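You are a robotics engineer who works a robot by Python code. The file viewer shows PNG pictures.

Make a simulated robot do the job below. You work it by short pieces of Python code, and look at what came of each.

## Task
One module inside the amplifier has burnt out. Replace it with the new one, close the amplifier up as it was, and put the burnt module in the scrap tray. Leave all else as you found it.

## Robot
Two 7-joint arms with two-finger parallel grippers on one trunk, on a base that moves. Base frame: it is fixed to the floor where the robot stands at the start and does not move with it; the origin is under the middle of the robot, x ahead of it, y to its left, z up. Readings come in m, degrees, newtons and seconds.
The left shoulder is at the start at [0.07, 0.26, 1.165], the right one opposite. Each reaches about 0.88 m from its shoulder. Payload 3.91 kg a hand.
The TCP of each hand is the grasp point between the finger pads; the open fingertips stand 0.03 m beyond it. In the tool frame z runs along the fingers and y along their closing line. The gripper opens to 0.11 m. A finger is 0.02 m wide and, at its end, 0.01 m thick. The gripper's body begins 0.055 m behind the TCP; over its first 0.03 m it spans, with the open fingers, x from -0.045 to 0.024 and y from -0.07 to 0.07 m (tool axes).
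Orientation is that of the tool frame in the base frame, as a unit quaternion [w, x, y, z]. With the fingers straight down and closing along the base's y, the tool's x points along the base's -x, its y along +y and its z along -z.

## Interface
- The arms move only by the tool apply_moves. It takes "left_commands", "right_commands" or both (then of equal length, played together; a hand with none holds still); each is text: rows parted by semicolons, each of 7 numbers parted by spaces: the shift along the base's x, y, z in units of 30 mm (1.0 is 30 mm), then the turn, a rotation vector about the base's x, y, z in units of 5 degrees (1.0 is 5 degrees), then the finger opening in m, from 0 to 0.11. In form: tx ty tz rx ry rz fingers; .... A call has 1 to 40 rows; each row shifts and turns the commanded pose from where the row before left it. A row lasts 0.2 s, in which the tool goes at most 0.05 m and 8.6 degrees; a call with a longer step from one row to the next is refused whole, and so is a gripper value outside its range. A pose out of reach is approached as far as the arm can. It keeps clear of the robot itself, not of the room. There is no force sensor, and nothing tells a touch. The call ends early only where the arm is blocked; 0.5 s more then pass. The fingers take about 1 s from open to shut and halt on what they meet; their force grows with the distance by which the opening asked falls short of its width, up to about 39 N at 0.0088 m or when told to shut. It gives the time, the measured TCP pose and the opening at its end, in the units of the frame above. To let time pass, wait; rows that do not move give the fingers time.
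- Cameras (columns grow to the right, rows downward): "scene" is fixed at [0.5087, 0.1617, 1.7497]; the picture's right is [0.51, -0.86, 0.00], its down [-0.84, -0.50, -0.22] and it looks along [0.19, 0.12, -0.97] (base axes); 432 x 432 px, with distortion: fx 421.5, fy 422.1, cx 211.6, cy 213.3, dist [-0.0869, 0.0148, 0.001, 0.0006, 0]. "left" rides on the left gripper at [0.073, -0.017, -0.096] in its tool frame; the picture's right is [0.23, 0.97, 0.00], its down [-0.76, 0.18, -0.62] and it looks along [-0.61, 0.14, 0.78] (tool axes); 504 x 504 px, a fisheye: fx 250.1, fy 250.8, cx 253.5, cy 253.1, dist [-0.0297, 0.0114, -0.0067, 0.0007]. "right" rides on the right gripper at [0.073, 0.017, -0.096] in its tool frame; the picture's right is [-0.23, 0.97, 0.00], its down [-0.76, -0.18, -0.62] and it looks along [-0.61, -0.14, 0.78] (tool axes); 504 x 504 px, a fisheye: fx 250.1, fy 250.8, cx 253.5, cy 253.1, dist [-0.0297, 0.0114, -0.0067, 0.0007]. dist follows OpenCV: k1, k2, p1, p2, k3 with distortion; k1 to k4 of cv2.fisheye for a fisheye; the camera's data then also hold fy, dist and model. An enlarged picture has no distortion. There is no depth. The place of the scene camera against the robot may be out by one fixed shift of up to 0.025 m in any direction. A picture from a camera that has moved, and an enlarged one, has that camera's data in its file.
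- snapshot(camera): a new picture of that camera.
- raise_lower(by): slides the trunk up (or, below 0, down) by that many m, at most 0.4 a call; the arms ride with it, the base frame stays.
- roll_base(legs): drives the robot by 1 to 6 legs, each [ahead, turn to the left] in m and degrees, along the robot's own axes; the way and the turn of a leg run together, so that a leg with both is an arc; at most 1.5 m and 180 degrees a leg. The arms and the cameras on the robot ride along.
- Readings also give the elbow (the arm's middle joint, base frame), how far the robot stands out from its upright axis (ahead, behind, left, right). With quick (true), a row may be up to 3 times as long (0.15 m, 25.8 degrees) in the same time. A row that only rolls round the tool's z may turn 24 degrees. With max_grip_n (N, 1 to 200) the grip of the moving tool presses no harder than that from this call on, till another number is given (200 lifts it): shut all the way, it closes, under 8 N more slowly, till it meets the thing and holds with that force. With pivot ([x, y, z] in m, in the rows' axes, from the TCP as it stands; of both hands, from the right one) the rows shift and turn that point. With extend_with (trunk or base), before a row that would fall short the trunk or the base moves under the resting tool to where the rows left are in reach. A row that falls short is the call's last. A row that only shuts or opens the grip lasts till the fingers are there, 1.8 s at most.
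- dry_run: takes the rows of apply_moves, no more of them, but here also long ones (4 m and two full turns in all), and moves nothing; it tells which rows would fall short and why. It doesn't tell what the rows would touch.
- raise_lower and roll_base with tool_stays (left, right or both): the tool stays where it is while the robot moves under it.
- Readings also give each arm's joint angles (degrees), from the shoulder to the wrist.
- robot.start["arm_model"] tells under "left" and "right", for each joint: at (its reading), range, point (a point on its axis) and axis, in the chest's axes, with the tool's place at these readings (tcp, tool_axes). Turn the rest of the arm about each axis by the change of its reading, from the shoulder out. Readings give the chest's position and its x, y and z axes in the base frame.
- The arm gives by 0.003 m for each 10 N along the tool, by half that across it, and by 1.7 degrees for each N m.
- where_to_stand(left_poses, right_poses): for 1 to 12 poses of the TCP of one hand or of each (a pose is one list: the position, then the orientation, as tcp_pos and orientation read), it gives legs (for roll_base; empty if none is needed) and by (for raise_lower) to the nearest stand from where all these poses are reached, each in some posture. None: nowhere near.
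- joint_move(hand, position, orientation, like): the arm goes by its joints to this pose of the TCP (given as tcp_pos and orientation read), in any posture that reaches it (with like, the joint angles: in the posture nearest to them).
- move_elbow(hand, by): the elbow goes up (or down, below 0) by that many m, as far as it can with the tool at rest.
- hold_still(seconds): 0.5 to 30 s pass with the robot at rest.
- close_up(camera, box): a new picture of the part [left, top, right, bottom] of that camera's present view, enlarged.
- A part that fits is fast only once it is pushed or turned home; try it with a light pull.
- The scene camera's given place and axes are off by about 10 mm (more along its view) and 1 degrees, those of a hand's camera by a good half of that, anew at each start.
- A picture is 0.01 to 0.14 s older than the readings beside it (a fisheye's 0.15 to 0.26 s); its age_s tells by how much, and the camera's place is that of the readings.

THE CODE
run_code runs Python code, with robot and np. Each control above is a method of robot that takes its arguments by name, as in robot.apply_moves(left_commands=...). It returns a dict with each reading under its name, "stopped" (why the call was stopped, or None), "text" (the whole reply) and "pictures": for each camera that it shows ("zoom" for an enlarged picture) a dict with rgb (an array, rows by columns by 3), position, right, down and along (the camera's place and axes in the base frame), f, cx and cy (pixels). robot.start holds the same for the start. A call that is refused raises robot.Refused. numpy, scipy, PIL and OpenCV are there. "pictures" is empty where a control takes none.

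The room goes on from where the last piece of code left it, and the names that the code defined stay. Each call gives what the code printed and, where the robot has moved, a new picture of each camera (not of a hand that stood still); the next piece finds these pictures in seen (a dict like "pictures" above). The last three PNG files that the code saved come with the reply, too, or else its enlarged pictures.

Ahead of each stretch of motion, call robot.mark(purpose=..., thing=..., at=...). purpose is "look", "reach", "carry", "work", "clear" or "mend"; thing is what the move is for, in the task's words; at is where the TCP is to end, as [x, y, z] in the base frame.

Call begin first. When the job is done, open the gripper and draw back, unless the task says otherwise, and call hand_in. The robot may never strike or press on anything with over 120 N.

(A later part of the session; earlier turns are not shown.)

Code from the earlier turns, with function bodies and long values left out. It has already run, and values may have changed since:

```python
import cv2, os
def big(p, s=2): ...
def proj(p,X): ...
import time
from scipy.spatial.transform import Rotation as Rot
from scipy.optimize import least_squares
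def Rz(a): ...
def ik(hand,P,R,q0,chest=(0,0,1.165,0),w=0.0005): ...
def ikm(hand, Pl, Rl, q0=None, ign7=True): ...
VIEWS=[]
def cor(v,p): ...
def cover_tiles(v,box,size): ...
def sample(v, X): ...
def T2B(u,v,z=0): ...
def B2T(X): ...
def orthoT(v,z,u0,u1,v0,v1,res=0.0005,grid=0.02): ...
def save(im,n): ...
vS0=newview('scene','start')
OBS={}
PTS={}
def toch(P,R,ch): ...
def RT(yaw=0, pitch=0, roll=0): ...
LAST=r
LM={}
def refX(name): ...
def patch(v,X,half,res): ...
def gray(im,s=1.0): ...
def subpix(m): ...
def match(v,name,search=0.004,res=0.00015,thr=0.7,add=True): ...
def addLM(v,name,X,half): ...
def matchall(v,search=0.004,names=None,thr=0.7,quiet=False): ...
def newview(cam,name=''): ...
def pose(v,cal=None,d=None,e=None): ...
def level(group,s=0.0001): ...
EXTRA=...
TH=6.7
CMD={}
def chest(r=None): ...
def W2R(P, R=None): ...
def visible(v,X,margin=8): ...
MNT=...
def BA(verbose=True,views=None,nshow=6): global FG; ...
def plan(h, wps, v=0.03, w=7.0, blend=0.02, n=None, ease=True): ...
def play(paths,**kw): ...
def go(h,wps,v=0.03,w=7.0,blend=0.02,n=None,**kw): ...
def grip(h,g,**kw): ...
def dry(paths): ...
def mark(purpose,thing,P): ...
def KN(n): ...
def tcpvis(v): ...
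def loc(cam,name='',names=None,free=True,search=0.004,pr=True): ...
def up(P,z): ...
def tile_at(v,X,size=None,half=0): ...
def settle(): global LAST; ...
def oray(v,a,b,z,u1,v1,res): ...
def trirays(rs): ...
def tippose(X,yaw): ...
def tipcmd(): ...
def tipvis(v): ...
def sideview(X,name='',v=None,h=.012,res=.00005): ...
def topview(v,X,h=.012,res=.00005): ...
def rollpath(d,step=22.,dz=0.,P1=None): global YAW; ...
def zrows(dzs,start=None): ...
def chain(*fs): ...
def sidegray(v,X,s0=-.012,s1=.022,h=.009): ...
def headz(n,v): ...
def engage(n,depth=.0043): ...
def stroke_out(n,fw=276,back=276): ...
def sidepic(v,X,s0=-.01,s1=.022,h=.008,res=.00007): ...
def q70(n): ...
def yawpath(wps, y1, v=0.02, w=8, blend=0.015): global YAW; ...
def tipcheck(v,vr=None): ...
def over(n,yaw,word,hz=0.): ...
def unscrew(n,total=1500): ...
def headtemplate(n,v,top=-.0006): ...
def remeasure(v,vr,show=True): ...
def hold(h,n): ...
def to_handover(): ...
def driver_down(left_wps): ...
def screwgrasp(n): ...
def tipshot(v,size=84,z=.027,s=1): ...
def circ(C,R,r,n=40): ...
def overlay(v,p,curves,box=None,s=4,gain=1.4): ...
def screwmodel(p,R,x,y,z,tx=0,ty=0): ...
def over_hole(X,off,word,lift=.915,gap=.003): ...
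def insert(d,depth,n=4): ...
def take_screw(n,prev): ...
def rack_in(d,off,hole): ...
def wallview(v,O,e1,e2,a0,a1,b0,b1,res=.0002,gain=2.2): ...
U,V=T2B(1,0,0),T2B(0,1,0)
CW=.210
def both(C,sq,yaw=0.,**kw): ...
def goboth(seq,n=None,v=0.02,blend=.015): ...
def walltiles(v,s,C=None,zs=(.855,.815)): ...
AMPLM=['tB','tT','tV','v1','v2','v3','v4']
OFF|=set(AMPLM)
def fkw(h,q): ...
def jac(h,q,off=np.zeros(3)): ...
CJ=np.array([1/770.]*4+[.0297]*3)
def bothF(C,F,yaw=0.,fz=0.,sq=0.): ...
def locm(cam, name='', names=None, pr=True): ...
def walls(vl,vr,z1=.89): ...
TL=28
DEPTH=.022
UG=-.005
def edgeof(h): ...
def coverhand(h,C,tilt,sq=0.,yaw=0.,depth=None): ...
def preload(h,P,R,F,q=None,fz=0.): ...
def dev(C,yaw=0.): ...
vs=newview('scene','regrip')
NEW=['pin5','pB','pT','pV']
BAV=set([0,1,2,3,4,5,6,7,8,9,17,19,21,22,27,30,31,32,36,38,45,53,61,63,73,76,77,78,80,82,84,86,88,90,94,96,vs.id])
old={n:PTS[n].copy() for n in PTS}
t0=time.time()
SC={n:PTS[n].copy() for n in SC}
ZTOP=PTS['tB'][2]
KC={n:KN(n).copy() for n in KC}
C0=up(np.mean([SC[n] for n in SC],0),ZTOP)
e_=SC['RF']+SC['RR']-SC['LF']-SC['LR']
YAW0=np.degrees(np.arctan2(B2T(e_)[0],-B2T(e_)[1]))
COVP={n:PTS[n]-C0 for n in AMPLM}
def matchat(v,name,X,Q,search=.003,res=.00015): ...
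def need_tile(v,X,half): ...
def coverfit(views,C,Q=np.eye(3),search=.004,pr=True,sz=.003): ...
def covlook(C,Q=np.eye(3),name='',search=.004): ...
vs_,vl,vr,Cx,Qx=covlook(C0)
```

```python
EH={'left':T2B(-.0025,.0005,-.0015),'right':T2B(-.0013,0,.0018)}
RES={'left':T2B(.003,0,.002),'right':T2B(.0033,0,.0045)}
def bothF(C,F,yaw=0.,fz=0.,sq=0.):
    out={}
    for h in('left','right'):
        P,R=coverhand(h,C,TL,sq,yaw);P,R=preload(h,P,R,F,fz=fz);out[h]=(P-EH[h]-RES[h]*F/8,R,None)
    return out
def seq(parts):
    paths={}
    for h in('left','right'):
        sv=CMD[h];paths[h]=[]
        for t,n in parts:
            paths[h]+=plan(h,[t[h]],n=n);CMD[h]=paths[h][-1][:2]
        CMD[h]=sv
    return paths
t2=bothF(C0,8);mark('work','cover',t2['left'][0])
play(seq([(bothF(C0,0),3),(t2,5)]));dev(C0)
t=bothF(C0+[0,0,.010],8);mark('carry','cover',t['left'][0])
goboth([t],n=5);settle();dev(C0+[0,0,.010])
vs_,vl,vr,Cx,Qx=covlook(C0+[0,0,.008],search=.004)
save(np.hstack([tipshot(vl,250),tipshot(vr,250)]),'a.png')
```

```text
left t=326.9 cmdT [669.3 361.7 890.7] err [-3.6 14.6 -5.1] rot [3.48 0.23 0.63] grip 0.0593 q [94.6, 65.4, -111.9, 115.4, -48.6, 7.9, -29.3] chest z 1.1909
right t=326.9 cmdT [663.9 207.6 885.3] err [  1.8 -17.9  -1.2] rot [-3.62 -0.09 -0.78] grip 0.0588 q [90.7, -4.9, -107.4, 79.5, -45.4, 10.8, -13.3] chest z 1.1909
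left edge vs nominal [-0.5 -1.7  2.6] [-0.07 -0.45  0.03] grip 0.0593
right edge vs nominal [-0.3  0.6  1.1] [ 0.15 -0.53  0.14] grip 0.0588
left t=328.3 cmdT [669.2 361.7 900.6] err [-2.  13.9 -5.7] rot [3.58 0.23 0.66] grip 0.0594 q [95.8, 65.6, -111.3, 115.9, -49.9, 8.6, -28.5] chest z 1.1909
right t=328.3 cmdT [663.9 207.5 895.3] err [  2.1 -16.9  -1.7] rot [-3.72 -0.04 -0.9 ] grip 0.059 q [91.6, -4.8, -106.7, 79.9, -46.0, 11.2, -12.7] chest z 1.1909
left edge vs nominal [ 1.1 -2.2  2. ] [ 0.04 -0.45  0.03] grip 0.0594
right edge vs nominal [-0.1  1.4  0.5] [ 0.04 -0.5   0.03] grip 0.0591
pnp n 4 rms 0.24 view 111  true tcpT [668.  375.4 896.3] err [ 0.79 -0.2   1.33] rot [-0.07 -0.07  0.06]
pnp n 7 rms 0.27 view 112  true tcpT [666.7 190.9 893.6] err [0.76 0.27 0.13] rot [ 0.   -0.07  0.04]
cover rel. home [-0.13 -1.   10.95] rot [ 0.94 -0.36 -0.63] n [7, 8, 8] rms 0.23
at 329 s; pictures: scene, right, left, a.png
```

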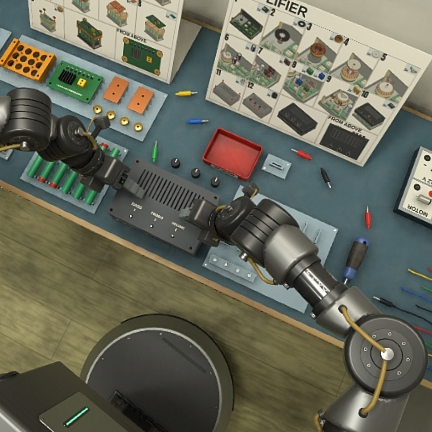

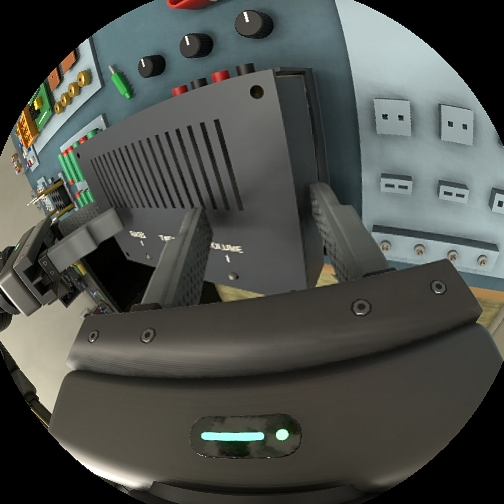

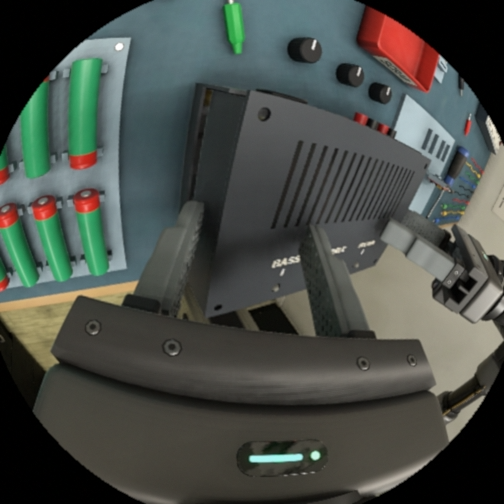

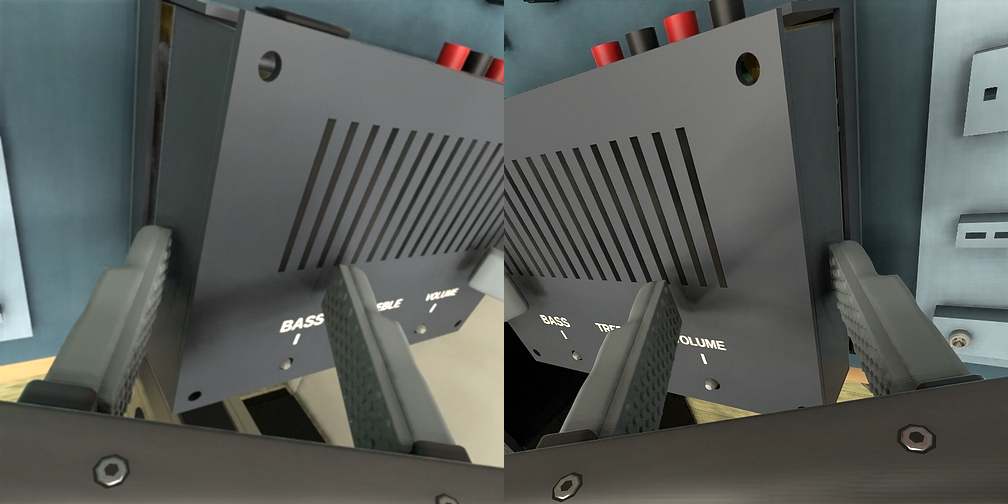

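```python
def trim(Cwant,Cx,Qx,Qwant=np.eye(3),g=1.):
    for h,s in (('left',1),('right',-1)):
        e=V*s*CW/2+U*UG-[0,0,DEPTH];d=(Cx+Qx@e)-(Cwant+Qwant@e)
        d=d-V*(d@V)+V*((Cx-Cwant+(Qx-Qwant)@np.array([0,0,-DEPTH]))@V);EH[h]=EH[h]+g*d;print(h,'trim',(B2T(d)*1e3).round(2))
trim(C0+[0,0,.010],Cx,Qx)
CP=T2B(.8055,.0135,.8484)
Ca=C0+[0,0,.068];Cb=up(CP,Ca[2]);Cc=CP+[0,0,.02]
W=[bothF(c,8) for c in (C0+[0,0,.03],Ca+[0,0,.004],(Ca+Cb)/2+[0,0,.002],Cb,Cc)]
n=max(len(plan(h,[w[h] for w in W],v=.017,blend=.012)) for h in CMD);paths={h:plan(h,[w[h] for w in W],v=.017,blend=.012,n=n) for h in CMD}
print(n,[round(np.linalg.norm(a[0]-b[0])*1e3,1) for a,b in zip(paths['left'],paths['right'])]);print([(B2T((a[0]+b[0])/2)*1e3).round().tolist() for a,b in zip(paths['left'],paths['right'])])
dry(paths)
```

```text
left trim [ 1.16 -0.64  2.65]
right trim [-1.14 -0.64 -0.81]
28 [np.float64(154.5), np.float64(154.6), np.float64(154.9), np.float64(154.4), np.float64(153.2), np.float64(153.3), np.float64(153.3), np.float64(153.4), np.float64(153.5), np.float64(153.6), np.float64(153.7), np.float64(153.8), np.float64(153.9), np.float64(154.1), np.float64(154.4), np.float64(154.6), np.float64(154.9), np.float64(155.2), np.float64(155.4), np.float64(155.7), np.float64(156.0), np.float64(156.3), np.float64(156.8), np.float64(156.9), np.float64(156.6), np.float64(156.2), np.float64(156.0), np.float64(155.9)]
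[[666.0, 285.0, 906.0], [666.0, 285.0, 922.0], [666.0, 285.0, 939.0], [667.0, 284.0, 953.0], [671.0, 274.0, 959.0], [679.0, 260.0, 958.0], [686.0, 245.0, 958.0], [693.0, 230.0, 958.0], [700.0, 216.0, 958.0], [707.0, 201.0, 957.0], [714.0, 187.0, 957.0], [722.0, 172.0, 957.0], [729.0, 158.0, 957.0], [736.0, 143.0, 956.0], [743.0, 128.0, 956.0], [750.0, 114.0, 956.0], [757.0, 99.0, 955.0], [764.0, 84.0, 955.0], [771.0, 70.0, 955.0], [778.0, 55.0, 954.0], [785.0, 40.0, 954.0], [792.0, 26.0, 954.0], [798.0, 14.0, 950.0], [799.0, 12.0, 936.0], [799.0, 12.0, 920.0], [799.0, 12.0, 904.0], [799.0, 12.0, 893.0], [799.0, 12.0, 887.0]]
every row is in reach
at 329 s; pictures: scene
```

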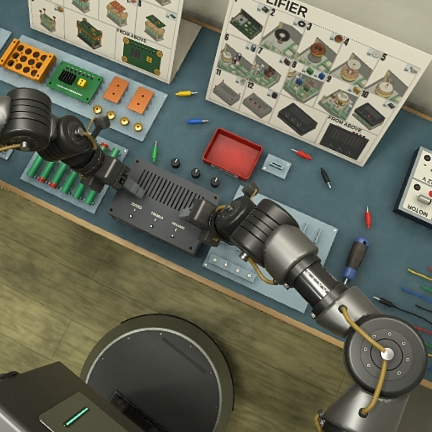

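```python
Cc=CP+[0,0,.056];W[-1]=bothF(Cc,8)
n=26;paths={h:plan(h,[w[h] for w in W],v=.017,blend=.012,n=n) for h in CMD}
mark('carry','cover',bothF(CP,8)['left'][0])
play(paths);settle();dev(Cc)
vs_,vl,vr,Cx,Qx=covlook(Cc,search=.0042)
print('rel. target',B2T(Cx-Cc)*1e3)
save(np.hstack([tipshot(vl,300),tipshot(vr,300)]),'a.png')
```

```text
right t=334.4 cmdT [799.  -66.3 920. ] err [  0.5 -16.3   1.8] rot [-2.89 -0.06 -1.3 ] grip 0.0587 q [96.9, 7.0, -124.7, 47.6, -46.2, 49.2, -44.6] chest z 1.1891
left t=334.4 cmdT [799.1  90.2 926.6] err [-1.2 11.4 -6.5] rot [3.15 0.23 1.11] grip 0.0588 q [94.6, 20.4, -107.3, 76.7, -47.9, 16.9, -16.1] chest z 1.1891
left edge vs nominal [-2.2 -6.5 -0.9] [-0.43 -0.45 -0.08] grip 0.0588
right edge vs nominal [-0.6 -2.1  1. ] [-0.53 -0.33  0.9 ] grip 0.0587
pnp n 1 rms 0.05 view 114  true tcpT [798.4 102.5 920. ] err [ 0.43  0.91 -0.11] rot [ 0.07 -0.04 -0.04]
pnp n 0 rms 0.00 view 115  true tcpT [799.5 -82.5 921.8] err [0. 0. 0.] rot [-0. -0. -0.]
cover rel. home [ 132.16 -273.98   37.56] rot [-0.52 -0.27 -0.04] n [7, 3, 7] rms 1.23
rel. target [-1.9503 -3.9201 -0.3841]
at 335 s; pictures: scene, right, left, a.png
```

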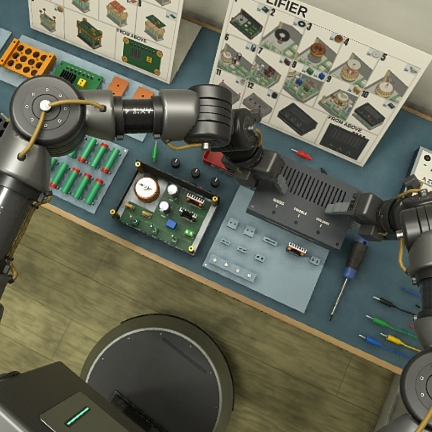

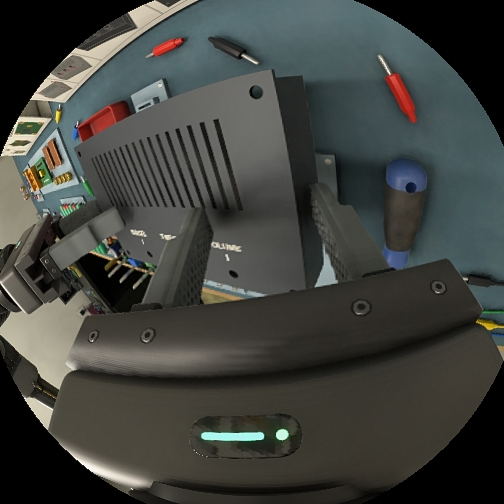

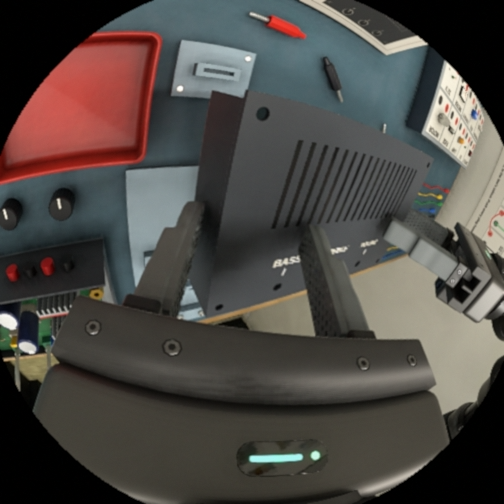

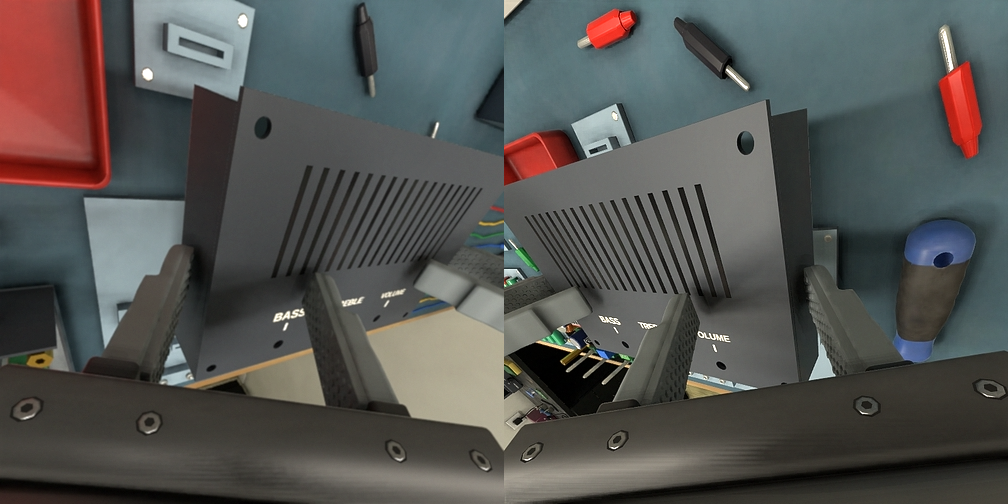

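```python
EHhome={h:EH[h].copy() for h in EH}
trim(Cc,Cx,Qx)
goboth([bothF(CP+[0,0,.04],8),bothF(CP+[0,0,.008],8),bothF(CP-[0,0,.0008],8)],v=.012);settle();dev(CP)
vs_,vl,vr,Cx,Qx=covlook(CP,search=.004);print('rel. target',B2T(Cx-CP)*1e3)
tile_at(vs_,T2B(.72,-.02,.85));save(orthoT(vs_,.8484,.68,.9,-.15,.16,.0003,.02),'a.png')
```

```text
left trim [-1.77 -4.12 -1.36]
right trim [-1.92 -4.12  0.54]
left t=336.7 cmdT [801.1  93.9 871.3] err [ 1.5 14.7 -5.3] rot [2.97 0.31 0.91] grip 0.0589 q [89.1, 19.9, -108.7, 72.9, -44.4, 15.5, -20.0] chest z 1.1892
right t=336.7 cmdT [801.  -61.6 862.6] err [  1.9 -15.2   3. ] rot [-2.98 -0.07 -1.  ] grip 0.0583 q [90.6, 4.0, -127.1, 41.0, -42.3, 49.5, -45.5] chest z 1.1892
left edge vs nominal [2.4 0.3 0.9] [-0.67 -0.24 -0.25] grip 0.0589
right edge vs nominal [2.8 3.8 0.6] [-0.42 -0.25  1.03] grip 0.0583
pnp n 1 rms 0.06 view 117  true tcpT [801.7 108.6 866.7] err [-1.    0.02  0.78] rot [0.02 0.08 0.02]
pnp n 1 rms 0.02 view 118  true tcpT [803.  -76.6 865.7] err [0.11 0.18 0.27] rot [ 0.05  0.   -0.02]
cover rel. home [ 135.33 -268.69  -16.96] rot [ 0.35 -0.   -0.06] n [7, 2, 7] rms 0.78
rel. target [1.2205 1.3698 1.0869]
at 337 s; pictures: scene, right, left, a.png
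```

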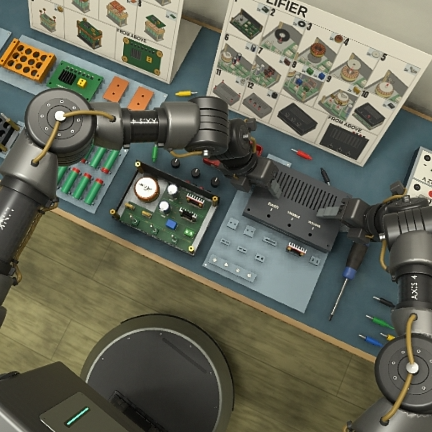

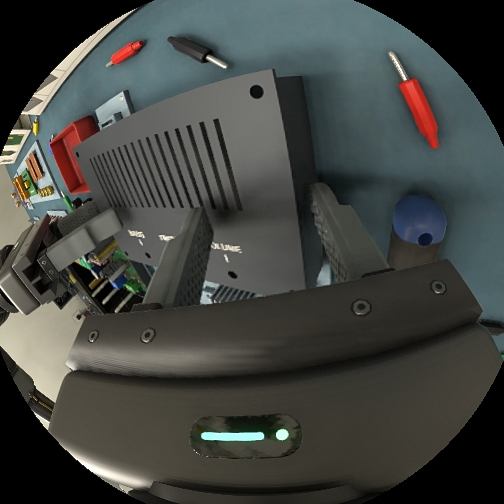

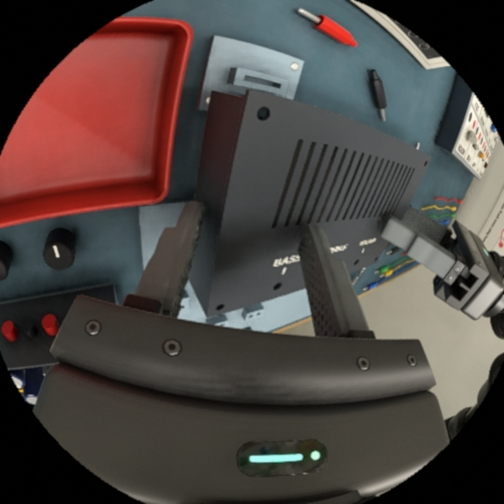

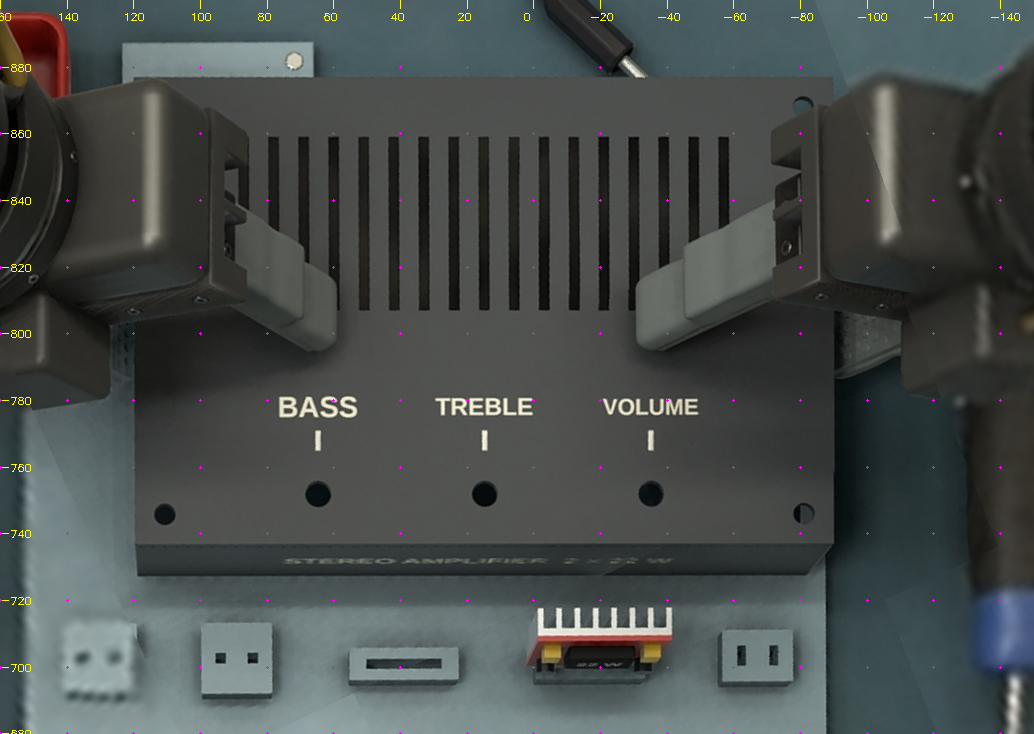

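```python
mark('clear','cover',bothF(CP,0,sq=-.006)['left'][0])
play(seq([(bothF(CP-[0,0,.0018],8),1),(bothF(CP-[0,0,.001],0),5),(bothF(CP+[0,0,.001],0,sq=-.006),2)]));settle()
vS7=newview('scene','open');cover_tiles(vS7,[100,145,230,265],72)
CPx,QPx=coverfit([vS7,locm('left'),locm('right')],Cx,Qx)
save(orthoT(vS7,.82,0.585,0.765,0.165,0.41,0.0002,0.01),'a.png')
save(np.array(big(tile_at(vS7,T2B(.69,.235,.84)),2)),'b.png')
```

```text
left t=339.4 cmdT [803.6 118.1 866.1] err [ 0.2  0.8 -2.3] rot [-0.05 -0.08  0.05] grip 0.0551 q [89.9, 20.5, -110.7, 73.5, -43.5, 16.2, -19.5] chest z 1.1887
right t=339.4 cmdT [804.9 -82.1 864.4] err [-0.6 -1.2  0.5] rot [-0.06  0.09  0.06] grip 0.0556 q [90.2, 3.8, -127.8, 39.2, -42.0, 51.1, -45.0] chest z 1.1887
pnp n 1 rms 0.04 view 120  true tcpT [803.1 118.8 864.2] err [-0.68 -0.11  0.52] rot [0.   0.06 0.01]
pnp n 1 rms 0.02 view 121  true tcpT [804.5 -83.2 865.1] err [0.26 0.2  0.21] rot [ 0.04 -0.01 -0.05]
cover rel. home [ 135.65 -266.08  -18.23] rot [-0.17 -0.04 -0.15] n [8, 7, 2] rms 0.77
at 340 s; pictures: scene, right, left, a.png, b.png
```

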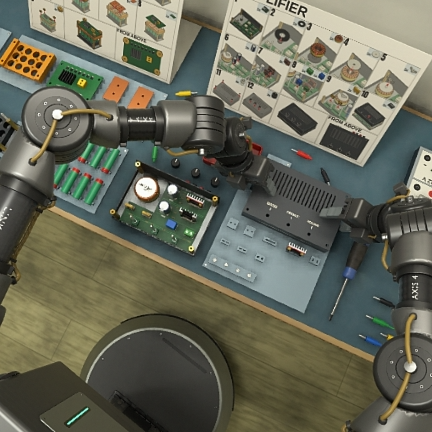

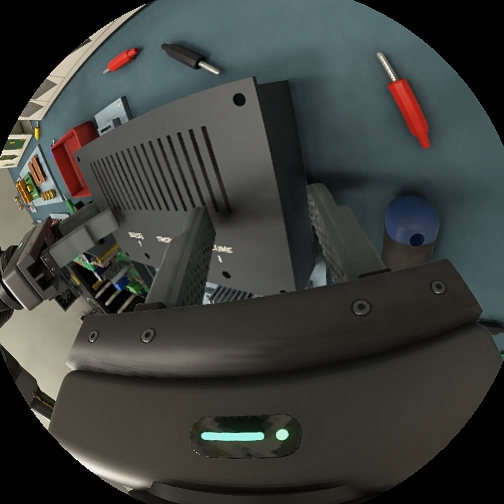

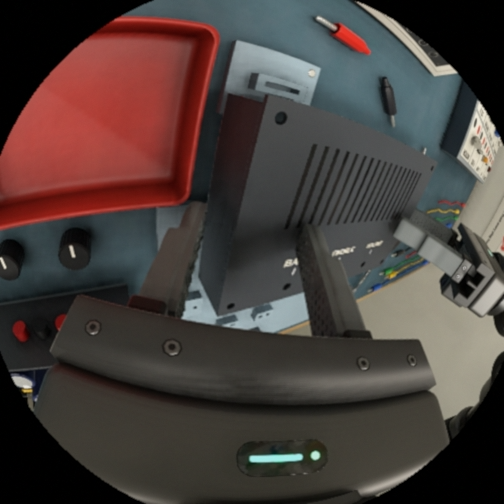

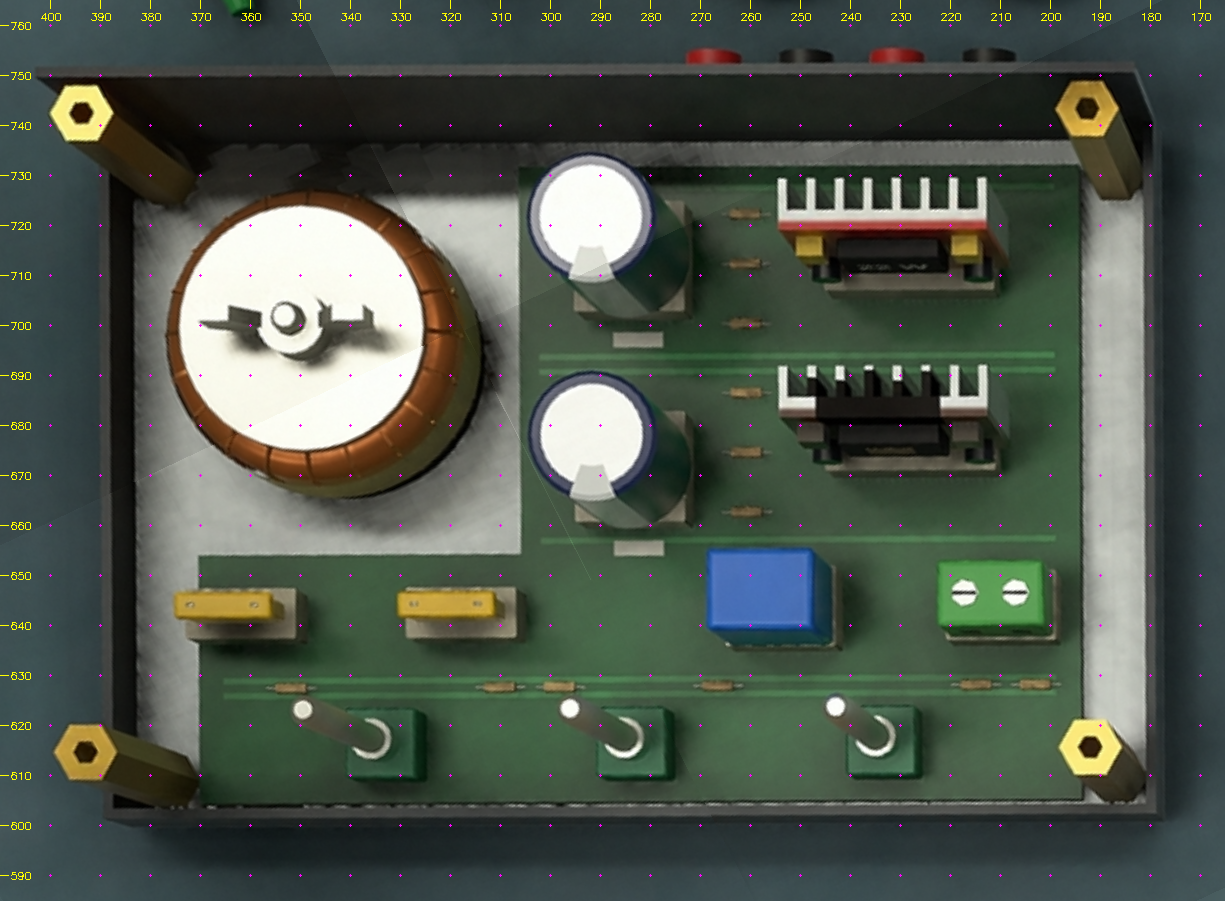

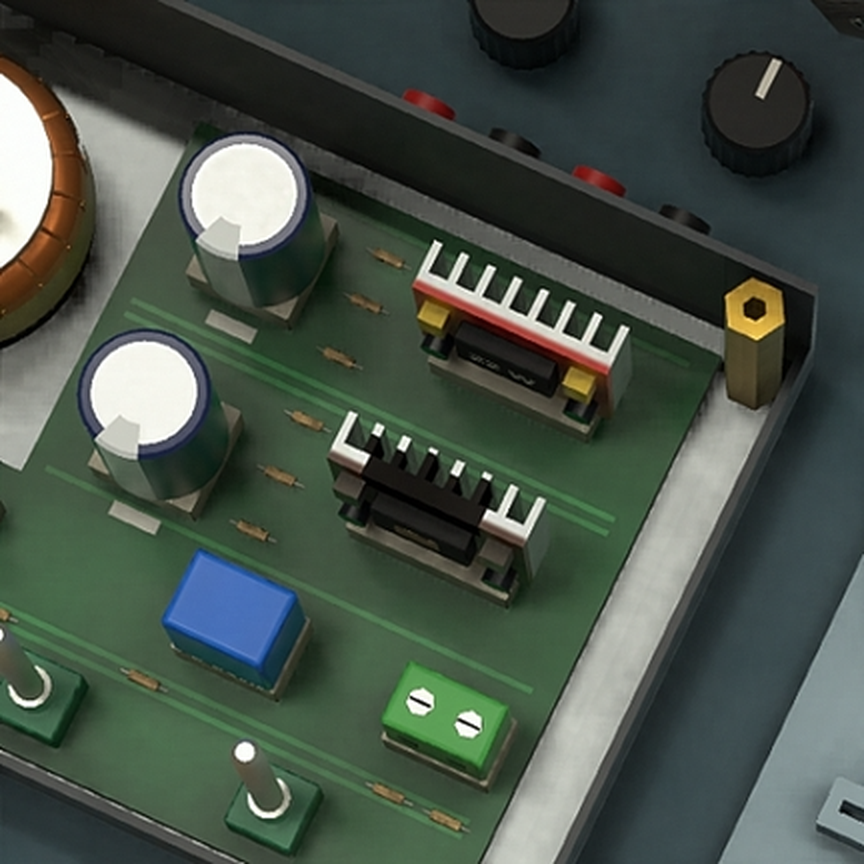

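```python
PB=T2B(.679,.2275,.915)
pl=plan('left',[(CMD['left'][0]+[0,0,.06],None,None),(up(PB,.95),RT(),.052),(PB,RT(),.052)],v=.025,blend=.025)
pr=plan('right',[(CMD['right'][0]+[0,0,.05],None,None),(T2B(.79,-.185,.95),None,None)],v=.025,blend=.025,n=len(pl))
dry({'left':pl,'right':pr})
mark('reach','burnt module',PB)
play({'left':pl,'right':pr});settle()
OFF|={'pin2','pin3','pin4'}
vL9=loc('left','over burnt');cover_tiles(vL9,[60,60,420,300],100)
zs=.8635
save(np.vstack([orthoT(w,zs,0.595,0.745,0.17,0.395,0.00025,0.01) for w in (vS7,vL9)]),'a.png')
```

```text
every row is in reach
left t=342.9 cmdT [679.  227.5 915. ] err [-1.8 -1.2 -2.4] rot [0.12 0.11 0.07] grip 0.0523 q [103.1, 24.2, -114.0, 108.4, -68.9, 5.8, 4.3] chest z 1.1923
right t=342.9 cmdT [ 790. -185.  950.] err [ 0.  -2.4  1.4] rot [ 0.06  0.22 -0.03] grip 0.0556 q [100.3, 14.0, -132.1, 45.6, -45.8, 58.5, -50.9] chest z 1.1923
pnp n 8 rms 0.40 view 122 over burnt true tcpT [677.5 226.3 913.3] err [-1.45 -1.2  -1.74] rot [0.09 0.16 0.12]
at 343 s; pictures: scene, right, left, a.png
```

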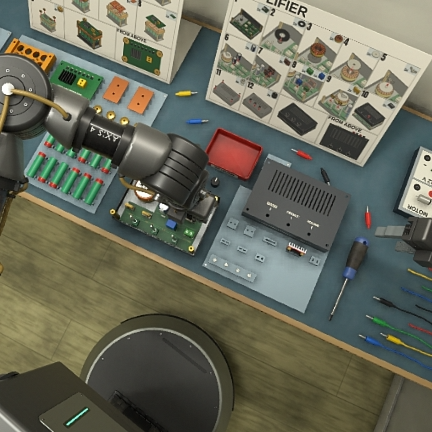

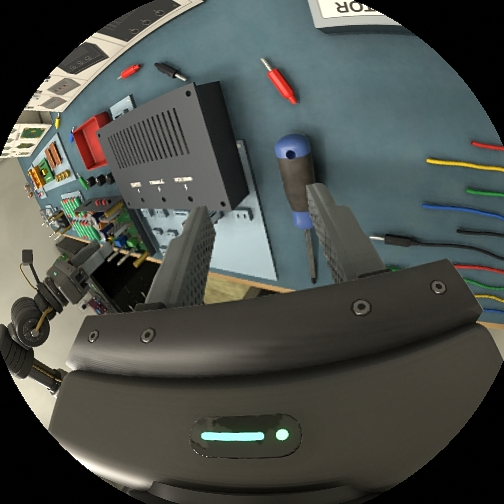

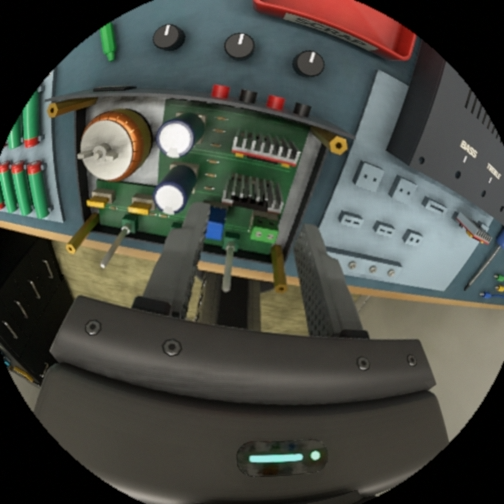

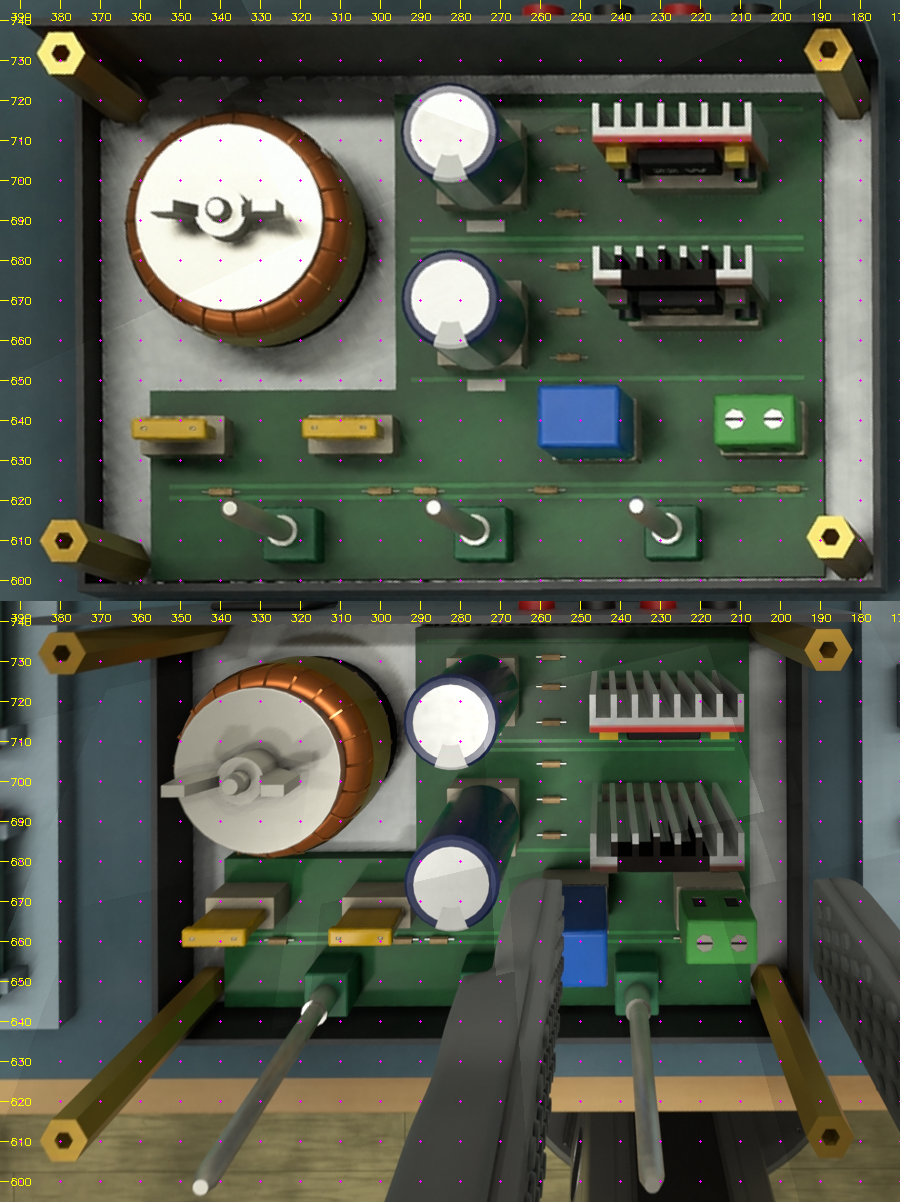

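```python
def tri2(a,b): return trirays([oray(vS7,*a,zs,.745,.395,.00025),oray(vL9,*b,zs,.745,.395,.00025)])
for n,(a,b,h) in dict(ts1=((734,419),(704,343),.0035),ts2=((773,419),(739,343),.0035),cp1=((449.5,297),(451,285),.008),cp2=((449,131),(450,122),.008),
     r1=((567,130),(551,57),.004),r3=((567,214),(551,122),.004),r4=((567,267),(551,163),.004),r6=((567,357),(551,235),.004),
     sLR=((61,53),(62,53),.004),sRR=((828,49),(828,50),.004),sLF=((64,540),(63.5,540),.004),sRF=((830.5,537),(831,537),.004)).items():
    X,e=tri2(a,b);print(n,(B2T(X)*1e3).round(1),e);o,d=oray(vS7,*a,zs,.745,.395,.00025);addLM(vS7,n,o+d*(X[2]-o[2])/d[2],h)
for n,(a,b) in dict(FL=((593,285),(591,271)),FR=((754,285),(744,271)),BL=((593,246),(591,234)),BR=((754,246),(744,234)),rFL=((592,142),(589,131)),rFR=((751,142),(743,131))).items():
    X,e=tri2(a,b);print(n,(B2T(X)*1e3).round(1),e)
INLM=['ts1','ts2','cp1','cp2','r1','r3','r4','r6','sLR','sRR','sLF','sRF']
matchall(vL9,.002,INLM,.85)
save(np.hstack([orthoT(w,.858,0.66,0.73,0.195,0.26,0.00012,0.005) for w in (vS7,vL9)]),'a.png')
```

```text
ts1 [643.6 214.7 839.8] [np.float64(0.07), np.float64(0.07)]
ts2 [643.6 204.6 839.9] [np.float64(0.03), np.float64(0.03)]
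cp1 [671.5 283.4 859.4] [np.float64(0.07), np.float64(0.07)]
cp2 [713.3 283.7 858.9] [np.float64(0.01), np.float64(0.01)]
r1 [723.2 261.7 815.5] [np.float64(0.11), np.float64(0.11)]
r3 [701.3 261.8 814.7] [np.float64(0.14), np.float64(0.14)]
r4 [687.4 261.9 814.3] [np.float64(0.15), np.float64(0.15)]
r6 [663.5 261.8 815.1] [np.float64(0.12), np.float64(0.12)]
sLR [731.8 379.8 863.2] [np.float64(0.06), np.float64(0.06)]
sRR [732.6 188.  863.7] [np.float64(0.1), np.float64(0.1)]
sLF [610.  379.  863.5] [np.float64(0.05), np.float64(0.05)]
sRF [610.8 187.3 863.5] [np.float64(0.06), np.float64(0.06)]
FL [674.6 247.5 858.7] [np.float64(0.12), np.float64(0.12)]
FR [674.6 207.4 858.2] [np.float64(0.29), np.float64(0.29)]
BL [684.4 247.4 859. ] [np.float64(0.09), np.float64(0.09)]
BR [684.3 207.4 858.4] [np.float64(0.34), np.float64(0.34)]
rFL [710.7 247.9 858.1] [np.float64(0.02), np.float64(0.02)]
rFR [710.7 207.9 858.1] [np.float64(0.01), np.float64(0.01)]
122 left ts1 0.84 (0.2,-0.0); ts2 0.76 (0.2,-0.1); cp1 0.93 (0.7,-0.1); cp2 0.87 (0.3,-0.1); r1 0.72 (0.3,1.9); r3 0.63 (0.0,2.0); r4 0.00 (-0.3,-2.1); r6 0.00 (0.1,-2.1); sLR 0.95 (0.1,-0.0); sRR 0.96 (0.3,0.1); sLF 0.98 (0.4,0.1); sRF 0.95 (0.3,0.0)
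at 343 s; pictures: a.png
```

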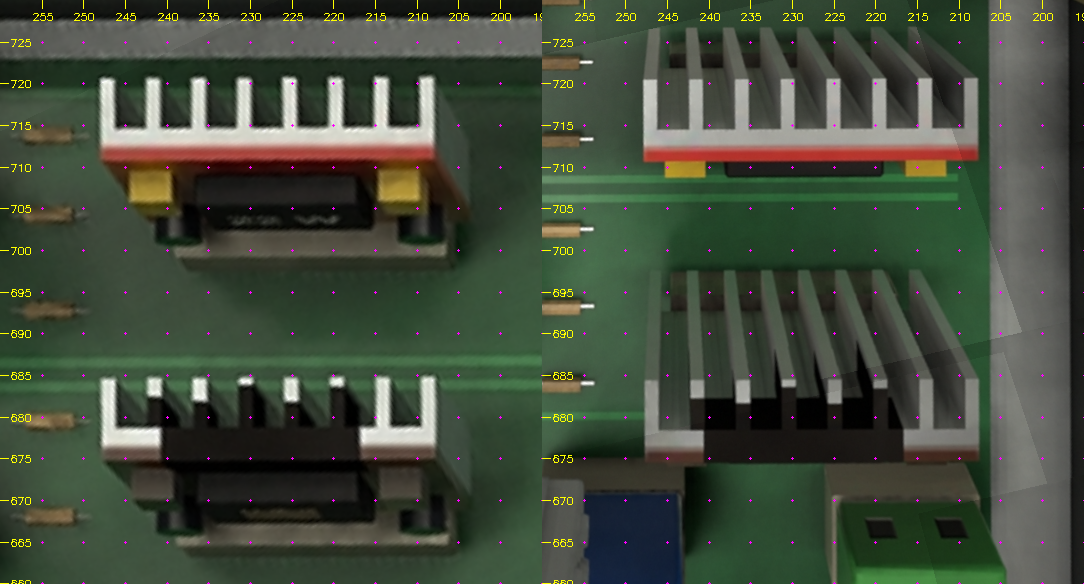

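```python
for n in ('r1','r3','r4','r6'): del LM[n]
for n in ('sLR','sRR','sLF','sRF'): PTS[n][2]=.8635;PTS[n]=refX(n)
for n in ('cp1','cp2'): PTS[n][2]=.8586;PTS[n]=refX(n)
MB=T2B(.6797,.2277,.858)
RM=RT(YAW0)
P=up(MB,.867)-vL9.err*np.array([.8,.8,.6]);mark('reach','burnt module',P)
go('left',[(P+[0,0,.02],RM,None),(P,RM,None)],v=.015);settle()
v=loc('left','at burnt');print('module centre in tool',tcpvis(v)[1].T@(MB-tcpvis(v)[0])*1e3)
save(tipshot(v,200,.02),'a.png')
```

```text
left t=344.9 cmdT [680.9 228.7 868. ] err [-2.2  0.1 -2. ] rot [ 0.01  0.11 -0.22] grip 0.0523 q [98.5, 23.5, -117.1, 105.6, -65.3, 1.5, 2.1] chest z 1.1925
pnp n 11 rms 0.51 view 123 at burnt true tcpT [679.3 228.5 867.6] err [-1.57 -0.13 -0.48] rot [ 0.12  0.08 -0.17]
module centre in tool [0.4221 0.8489 9.5609]
at 345 s; pictures: scene, left, a.png
```

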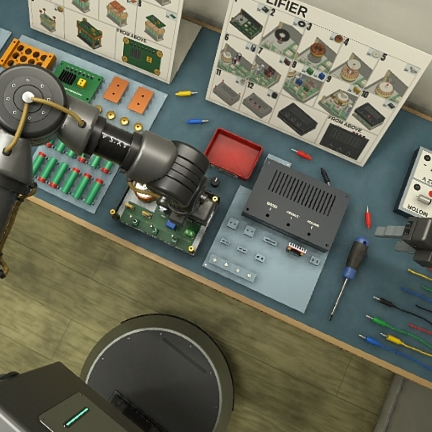

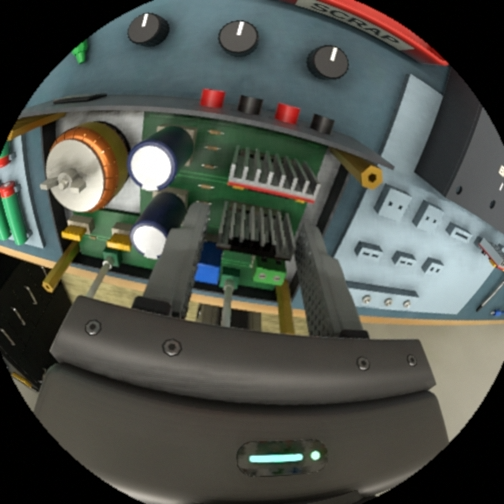

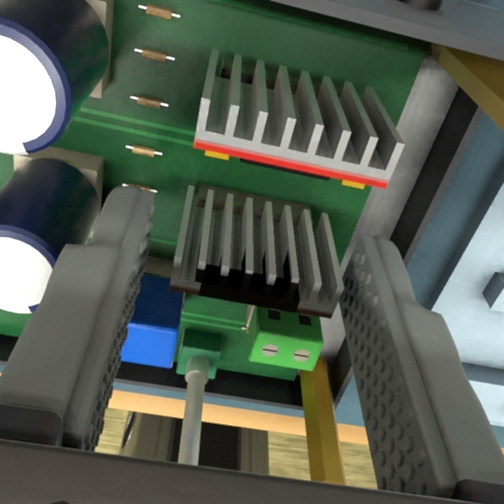

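```python
grip('left',0.0)
vBG=loc('left','grip burnt',free=False);PBG=CMD['left'][0].copy();print('module centre in tool',tcpvis(vBG)[1].T@(MB-tcpvis(vBG)[0])*1e3)
ia=tipshot(vBG,130,.02);tBG=vBG.tiles[-1]
P=PBG+[0,0,.014];mark('work','burnt module',P)
go('left',[(P,None,None)],n=6);settle()
v=loc('left','pull burnt',free=False);ib=tipshot(v,130,.02);save(np.hstack([ia,ib]),'a.png')
```

```text
left t=346.3 cmdT [680.9 228.7 868. ] err [-1.6 -1.2 -1.9] rot [-0.23  0.01  0.35] grip 0.0388 q [98.5, 23.6, -117.0, 105.6, -65.2, 1.5, 2.5] chest z 1.1925
pnp n 12 rms 0.48 view 124 grip burnt true tcpT [679.8 228.  867.3] err [-1.06 -0.7  -0.72] rot [-0.06  0.07  0.33]
module centre in tool [-0.0929  0.2465  9.3208]
left t=347.8 cmdT [680.9 228.7 882. ] err [-2.4  1.8 -5.6] rot [0.13 0.22 0.35] grip 0.0388 q [99.6, 23.8, -116.4, 106.3, -66.2, 2.5, 3.1] chest z 1.1915
pnp n 8 rms 0.15 view 125 pull burnt true tcpT [679.6 229.3 877.3] err [-1.22  0.62 -4.73] rot [0.18 0.17 0.36]
at 348 s; pictures: scene, left, a.png
```

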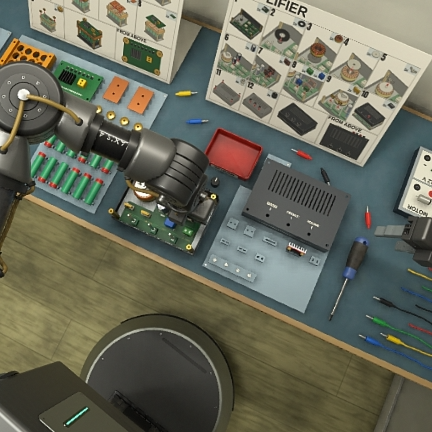

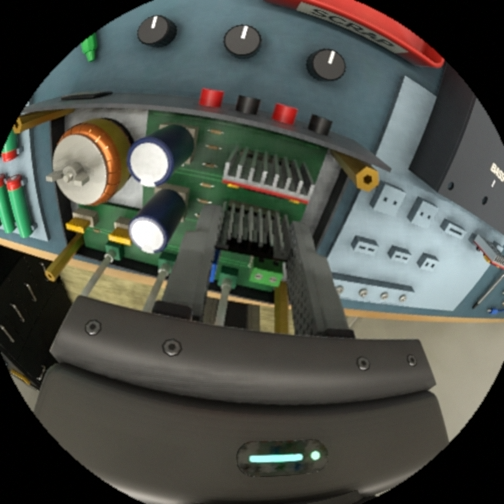

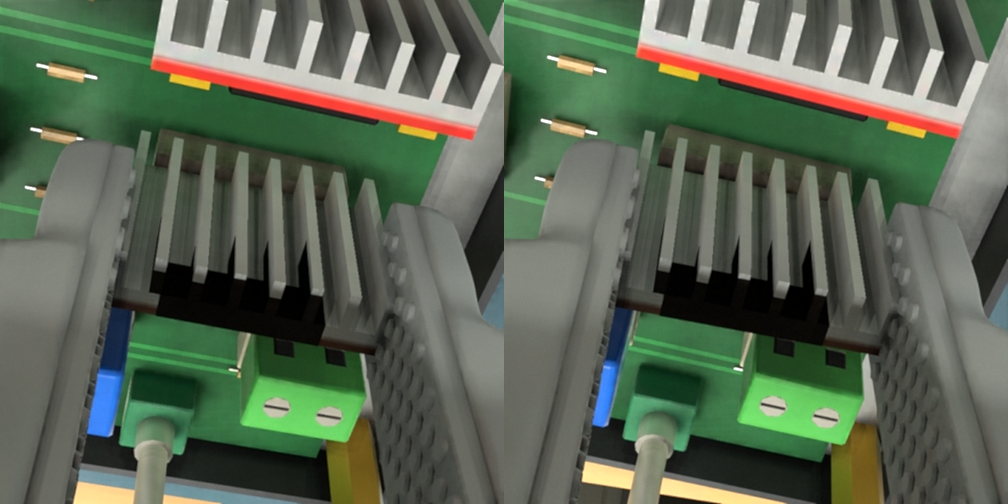

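```python
vs=newview('scene','pull');cover_tiles(vs,[100,145,230,265],72)
for n in ('sLR','sRR','sLF','sRF','ts1','ts2'):
    sc,o=match(vs,n,.005,add=False);sc2,o2=match(v,n,.012,add=False) if visible(v,PTS[n]) else (0,np.zeros(3))
    r_=[oray(w,0,0,PTS[n][2],*(B2T(PTS[n])[:2]+oo[:2]),1) for w,oo in((vs,o),(v,o2))];X,e=trirays(r_)
    print(n,round(sc,2),(o*1e3).round(1),round(sc2,2),(o2*1e3).round(1),'->',(B2T(X-PTS[n])*1e3).round(1),e)
print([k[1] for k in OBS if k[0]==v.id])
save(orthoT(vs,zs,0.585,0.755,0.16,0.405,0.00025,0.01),'a.png')
```

```text
sLR 0.48 [-1.3 -3.8  0. ] 0.97 [0.1 3.3 0. ] -> [-0.5 -4.1  4.4] [np.float64(2.05), np.float64(2.05)]
sRR 0 [2.6 5.1 0. ] 0.87 [-2.9 -2.7  0. ] -> [-0.3  3.9 11.2] [np.float64(0.05), np.float64(0.05)]
sLF 0.98 [-0.   3.9  0. ] 0.94 [0.6 3.6 0. ] -> [ 0.   4.1 -0.4] [np.float64(0.05), np.float64(0.05)]
sRF 0 [0.9 5.1 0. ] 0 [0. 0. 0.] -> [1.6 3.  1.9] [np.float64(2.12), np.float64(2.12)]
ts1 0.97 [1.1 4.1 0. ] 0.71 [-9.4  0.1  0. ] -> [-0.3  2.7  9.9] [np.float64(0.09), np.float64(0.09)]
ts2 0.97 [1.2 4.1 0. ] 0.72 [-9.4 10.2  0. ] -> [-1.3  7.6  6.7] [np.float64(4.62), np.float64(4.62)]
['pB', 'pT', 'pV', 'c1', 'c2', 'f1', 'f2', 'rl']
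at 348 s; pictures: a.png
```

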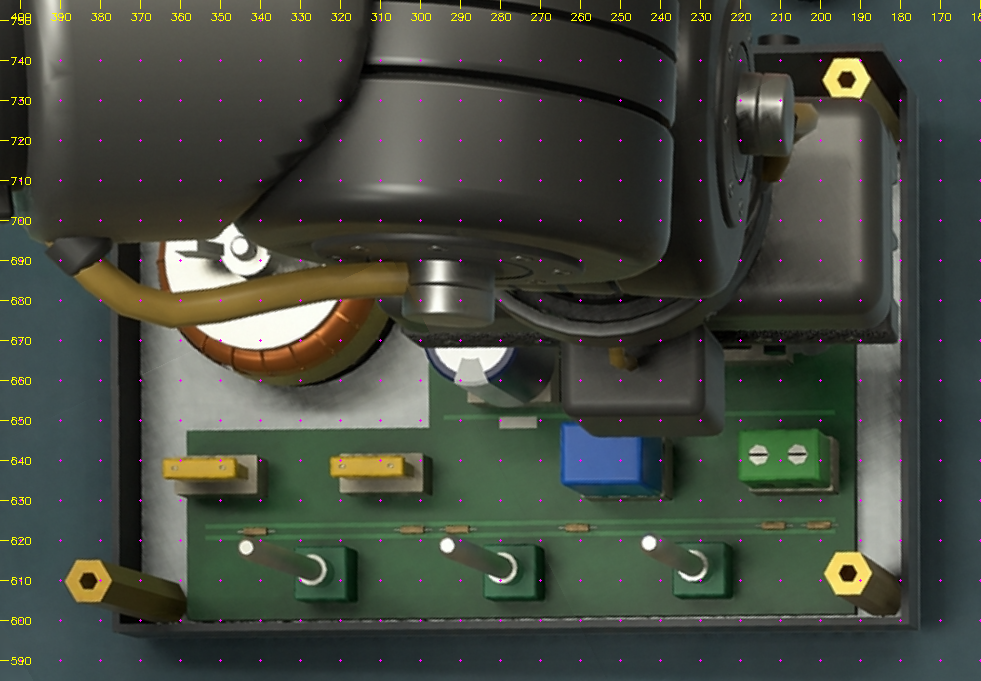

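```python
HT_=50
def holdpose(dz=0.,dv=0.,F=0.):
    R=Rz(YAW0)@Rot.from_rotvec(U*np.radians(HT_)).as_matrix()@RT(-90);E=np.array([.0092,0,.0285])
    X=(PTS['sRF']+PTS['sRR'])/2+[0,0,dz]+V*dv;P=X-R@E
    if F:
        c=chest();q,e=ik('right',*W2R(P,R),np.array(LAST['right_joint angles']),c,w=.02);J,_=jac('right',q,E);C=Rz(c[3]);J=np.vstack([C@J[:3],C@J[3:]])
        d=J@(CJ*(J[:3].T@np.array([0,0,-F])));d[:3]-=U*(d[:3]@U)*.7;print('preload',B2T(d[:3])*1e3,np.degrees(B2T(d[3:])))
        R=Rot.from_rotvec(d[3:]).as_matrix()@R;P=X+d[:3]-R@E
    return P,R
P,R=holdpose(.012,-.006);print(B2T(P),B2T(R[:,2]),B2T(R[:,0]),ikm('right',*toch(P,R,chest()),ign7=False))
pr=plan('right',[(T2B(.68,.02,.97),Rot.from_rotvec(U*np.radians(42)).as_matrix()@RT(-70),.1),(P+T2B(0,-.025,.025),R,.11),(P,R,.11)],v=.03,blend=.03)
print([round((p+R_@MNT['right'][1])[2],3) for p,R_,g in pr])
pl=plan('left',[(PBG,None,None)],n=5)
dry({'right':pr})
mark('mend','amplifier chassis',P)
play({'left':pl,'right':pr});settle()
vs=newview('scene','down');cover_tiles(vs,[100,145,230,265],72)
for n in ('sLR','sRR','sLF','sRF','ts1','ts2'): print(n,match(vs,n,.004,add=False))
vr=loc('right','hold approach',names=['c1','c2','f1','f2','rl','pin1','pV','pT','pB'])
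```

```text
[0.6718 0.1658 0.9009] [-0.0039  0.766  -0.6428] [ 0.0032 -0.6428 -0.766 ] (array([ 76.9186,   9.4298, -91.6358,  83.5366, -40.9582,  12.3648,  61.9286]), np.float64(32.429815662022776), np.float64(2.51328695786394e-07))
[np.float64(1.025), np.float64(1.021), np.float64(1.016), np.float64(1.012), np.float64(1.008), np.float64(1.005), np.float64(1.001), np.float64(0.998), np.float64(0.995), np.float64(0.993), np.float64(0.99), np.float64(0.981), np.float64(0.967), np.float64(0.954), np.float64(0.941), np.float64(0.926), np.float64(0.913), np.float64(0.907)]
every row is in reach
left t=352.3 cmdT [680.9 228.7 868. ] err [-1.1  0.1 -0.9] rot [-0.34  0.02  0.24] grip 0.0388 q [98.6, 23.8, -116.5, 105.7, -65.5, 1.7, 2.4] chest z 1.1894
right t=352.3 cmdT [671.8 165.8 900.9] err [ 0.  -3.   0.3] rot [-0.16  0.16 -0.21] grip 0.1101 q [72.8, 9.1, -82.9, 82.6, -49.3, 9.4, 57.8] chest z 1.1894
sLR (0.5403652191162109, array([-0.0012,  0.0018,  0.    ]))
sRR (0.5806483626365662, array([0.0007, 0.    , 0.    ]))
sLF (0.9832888245582581, array([-0.    , -0.0004,  0.    ]))
sRF (0.4499218761920929, array([-0.0003, -0.0004,  0.    ]))
ts1 (0.9769896268844604, array([ 0.0006, -0.0003,  0.    ]))
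ts2 (0.9646852612495422, array([ 0.0006, -0.0003,  0.    ]))
pnp n 4 rms 0.57 view 128 hold approach true tcpT [672.7 165.  902.2] err [ 0.83 -0.79  1.38] rot [ 0.02 -0.09 -0.18]
at 353 s; pictures: scene, right, left, 1503_zoom.png, 1504_zoom.png, 1505_zoom.png
```

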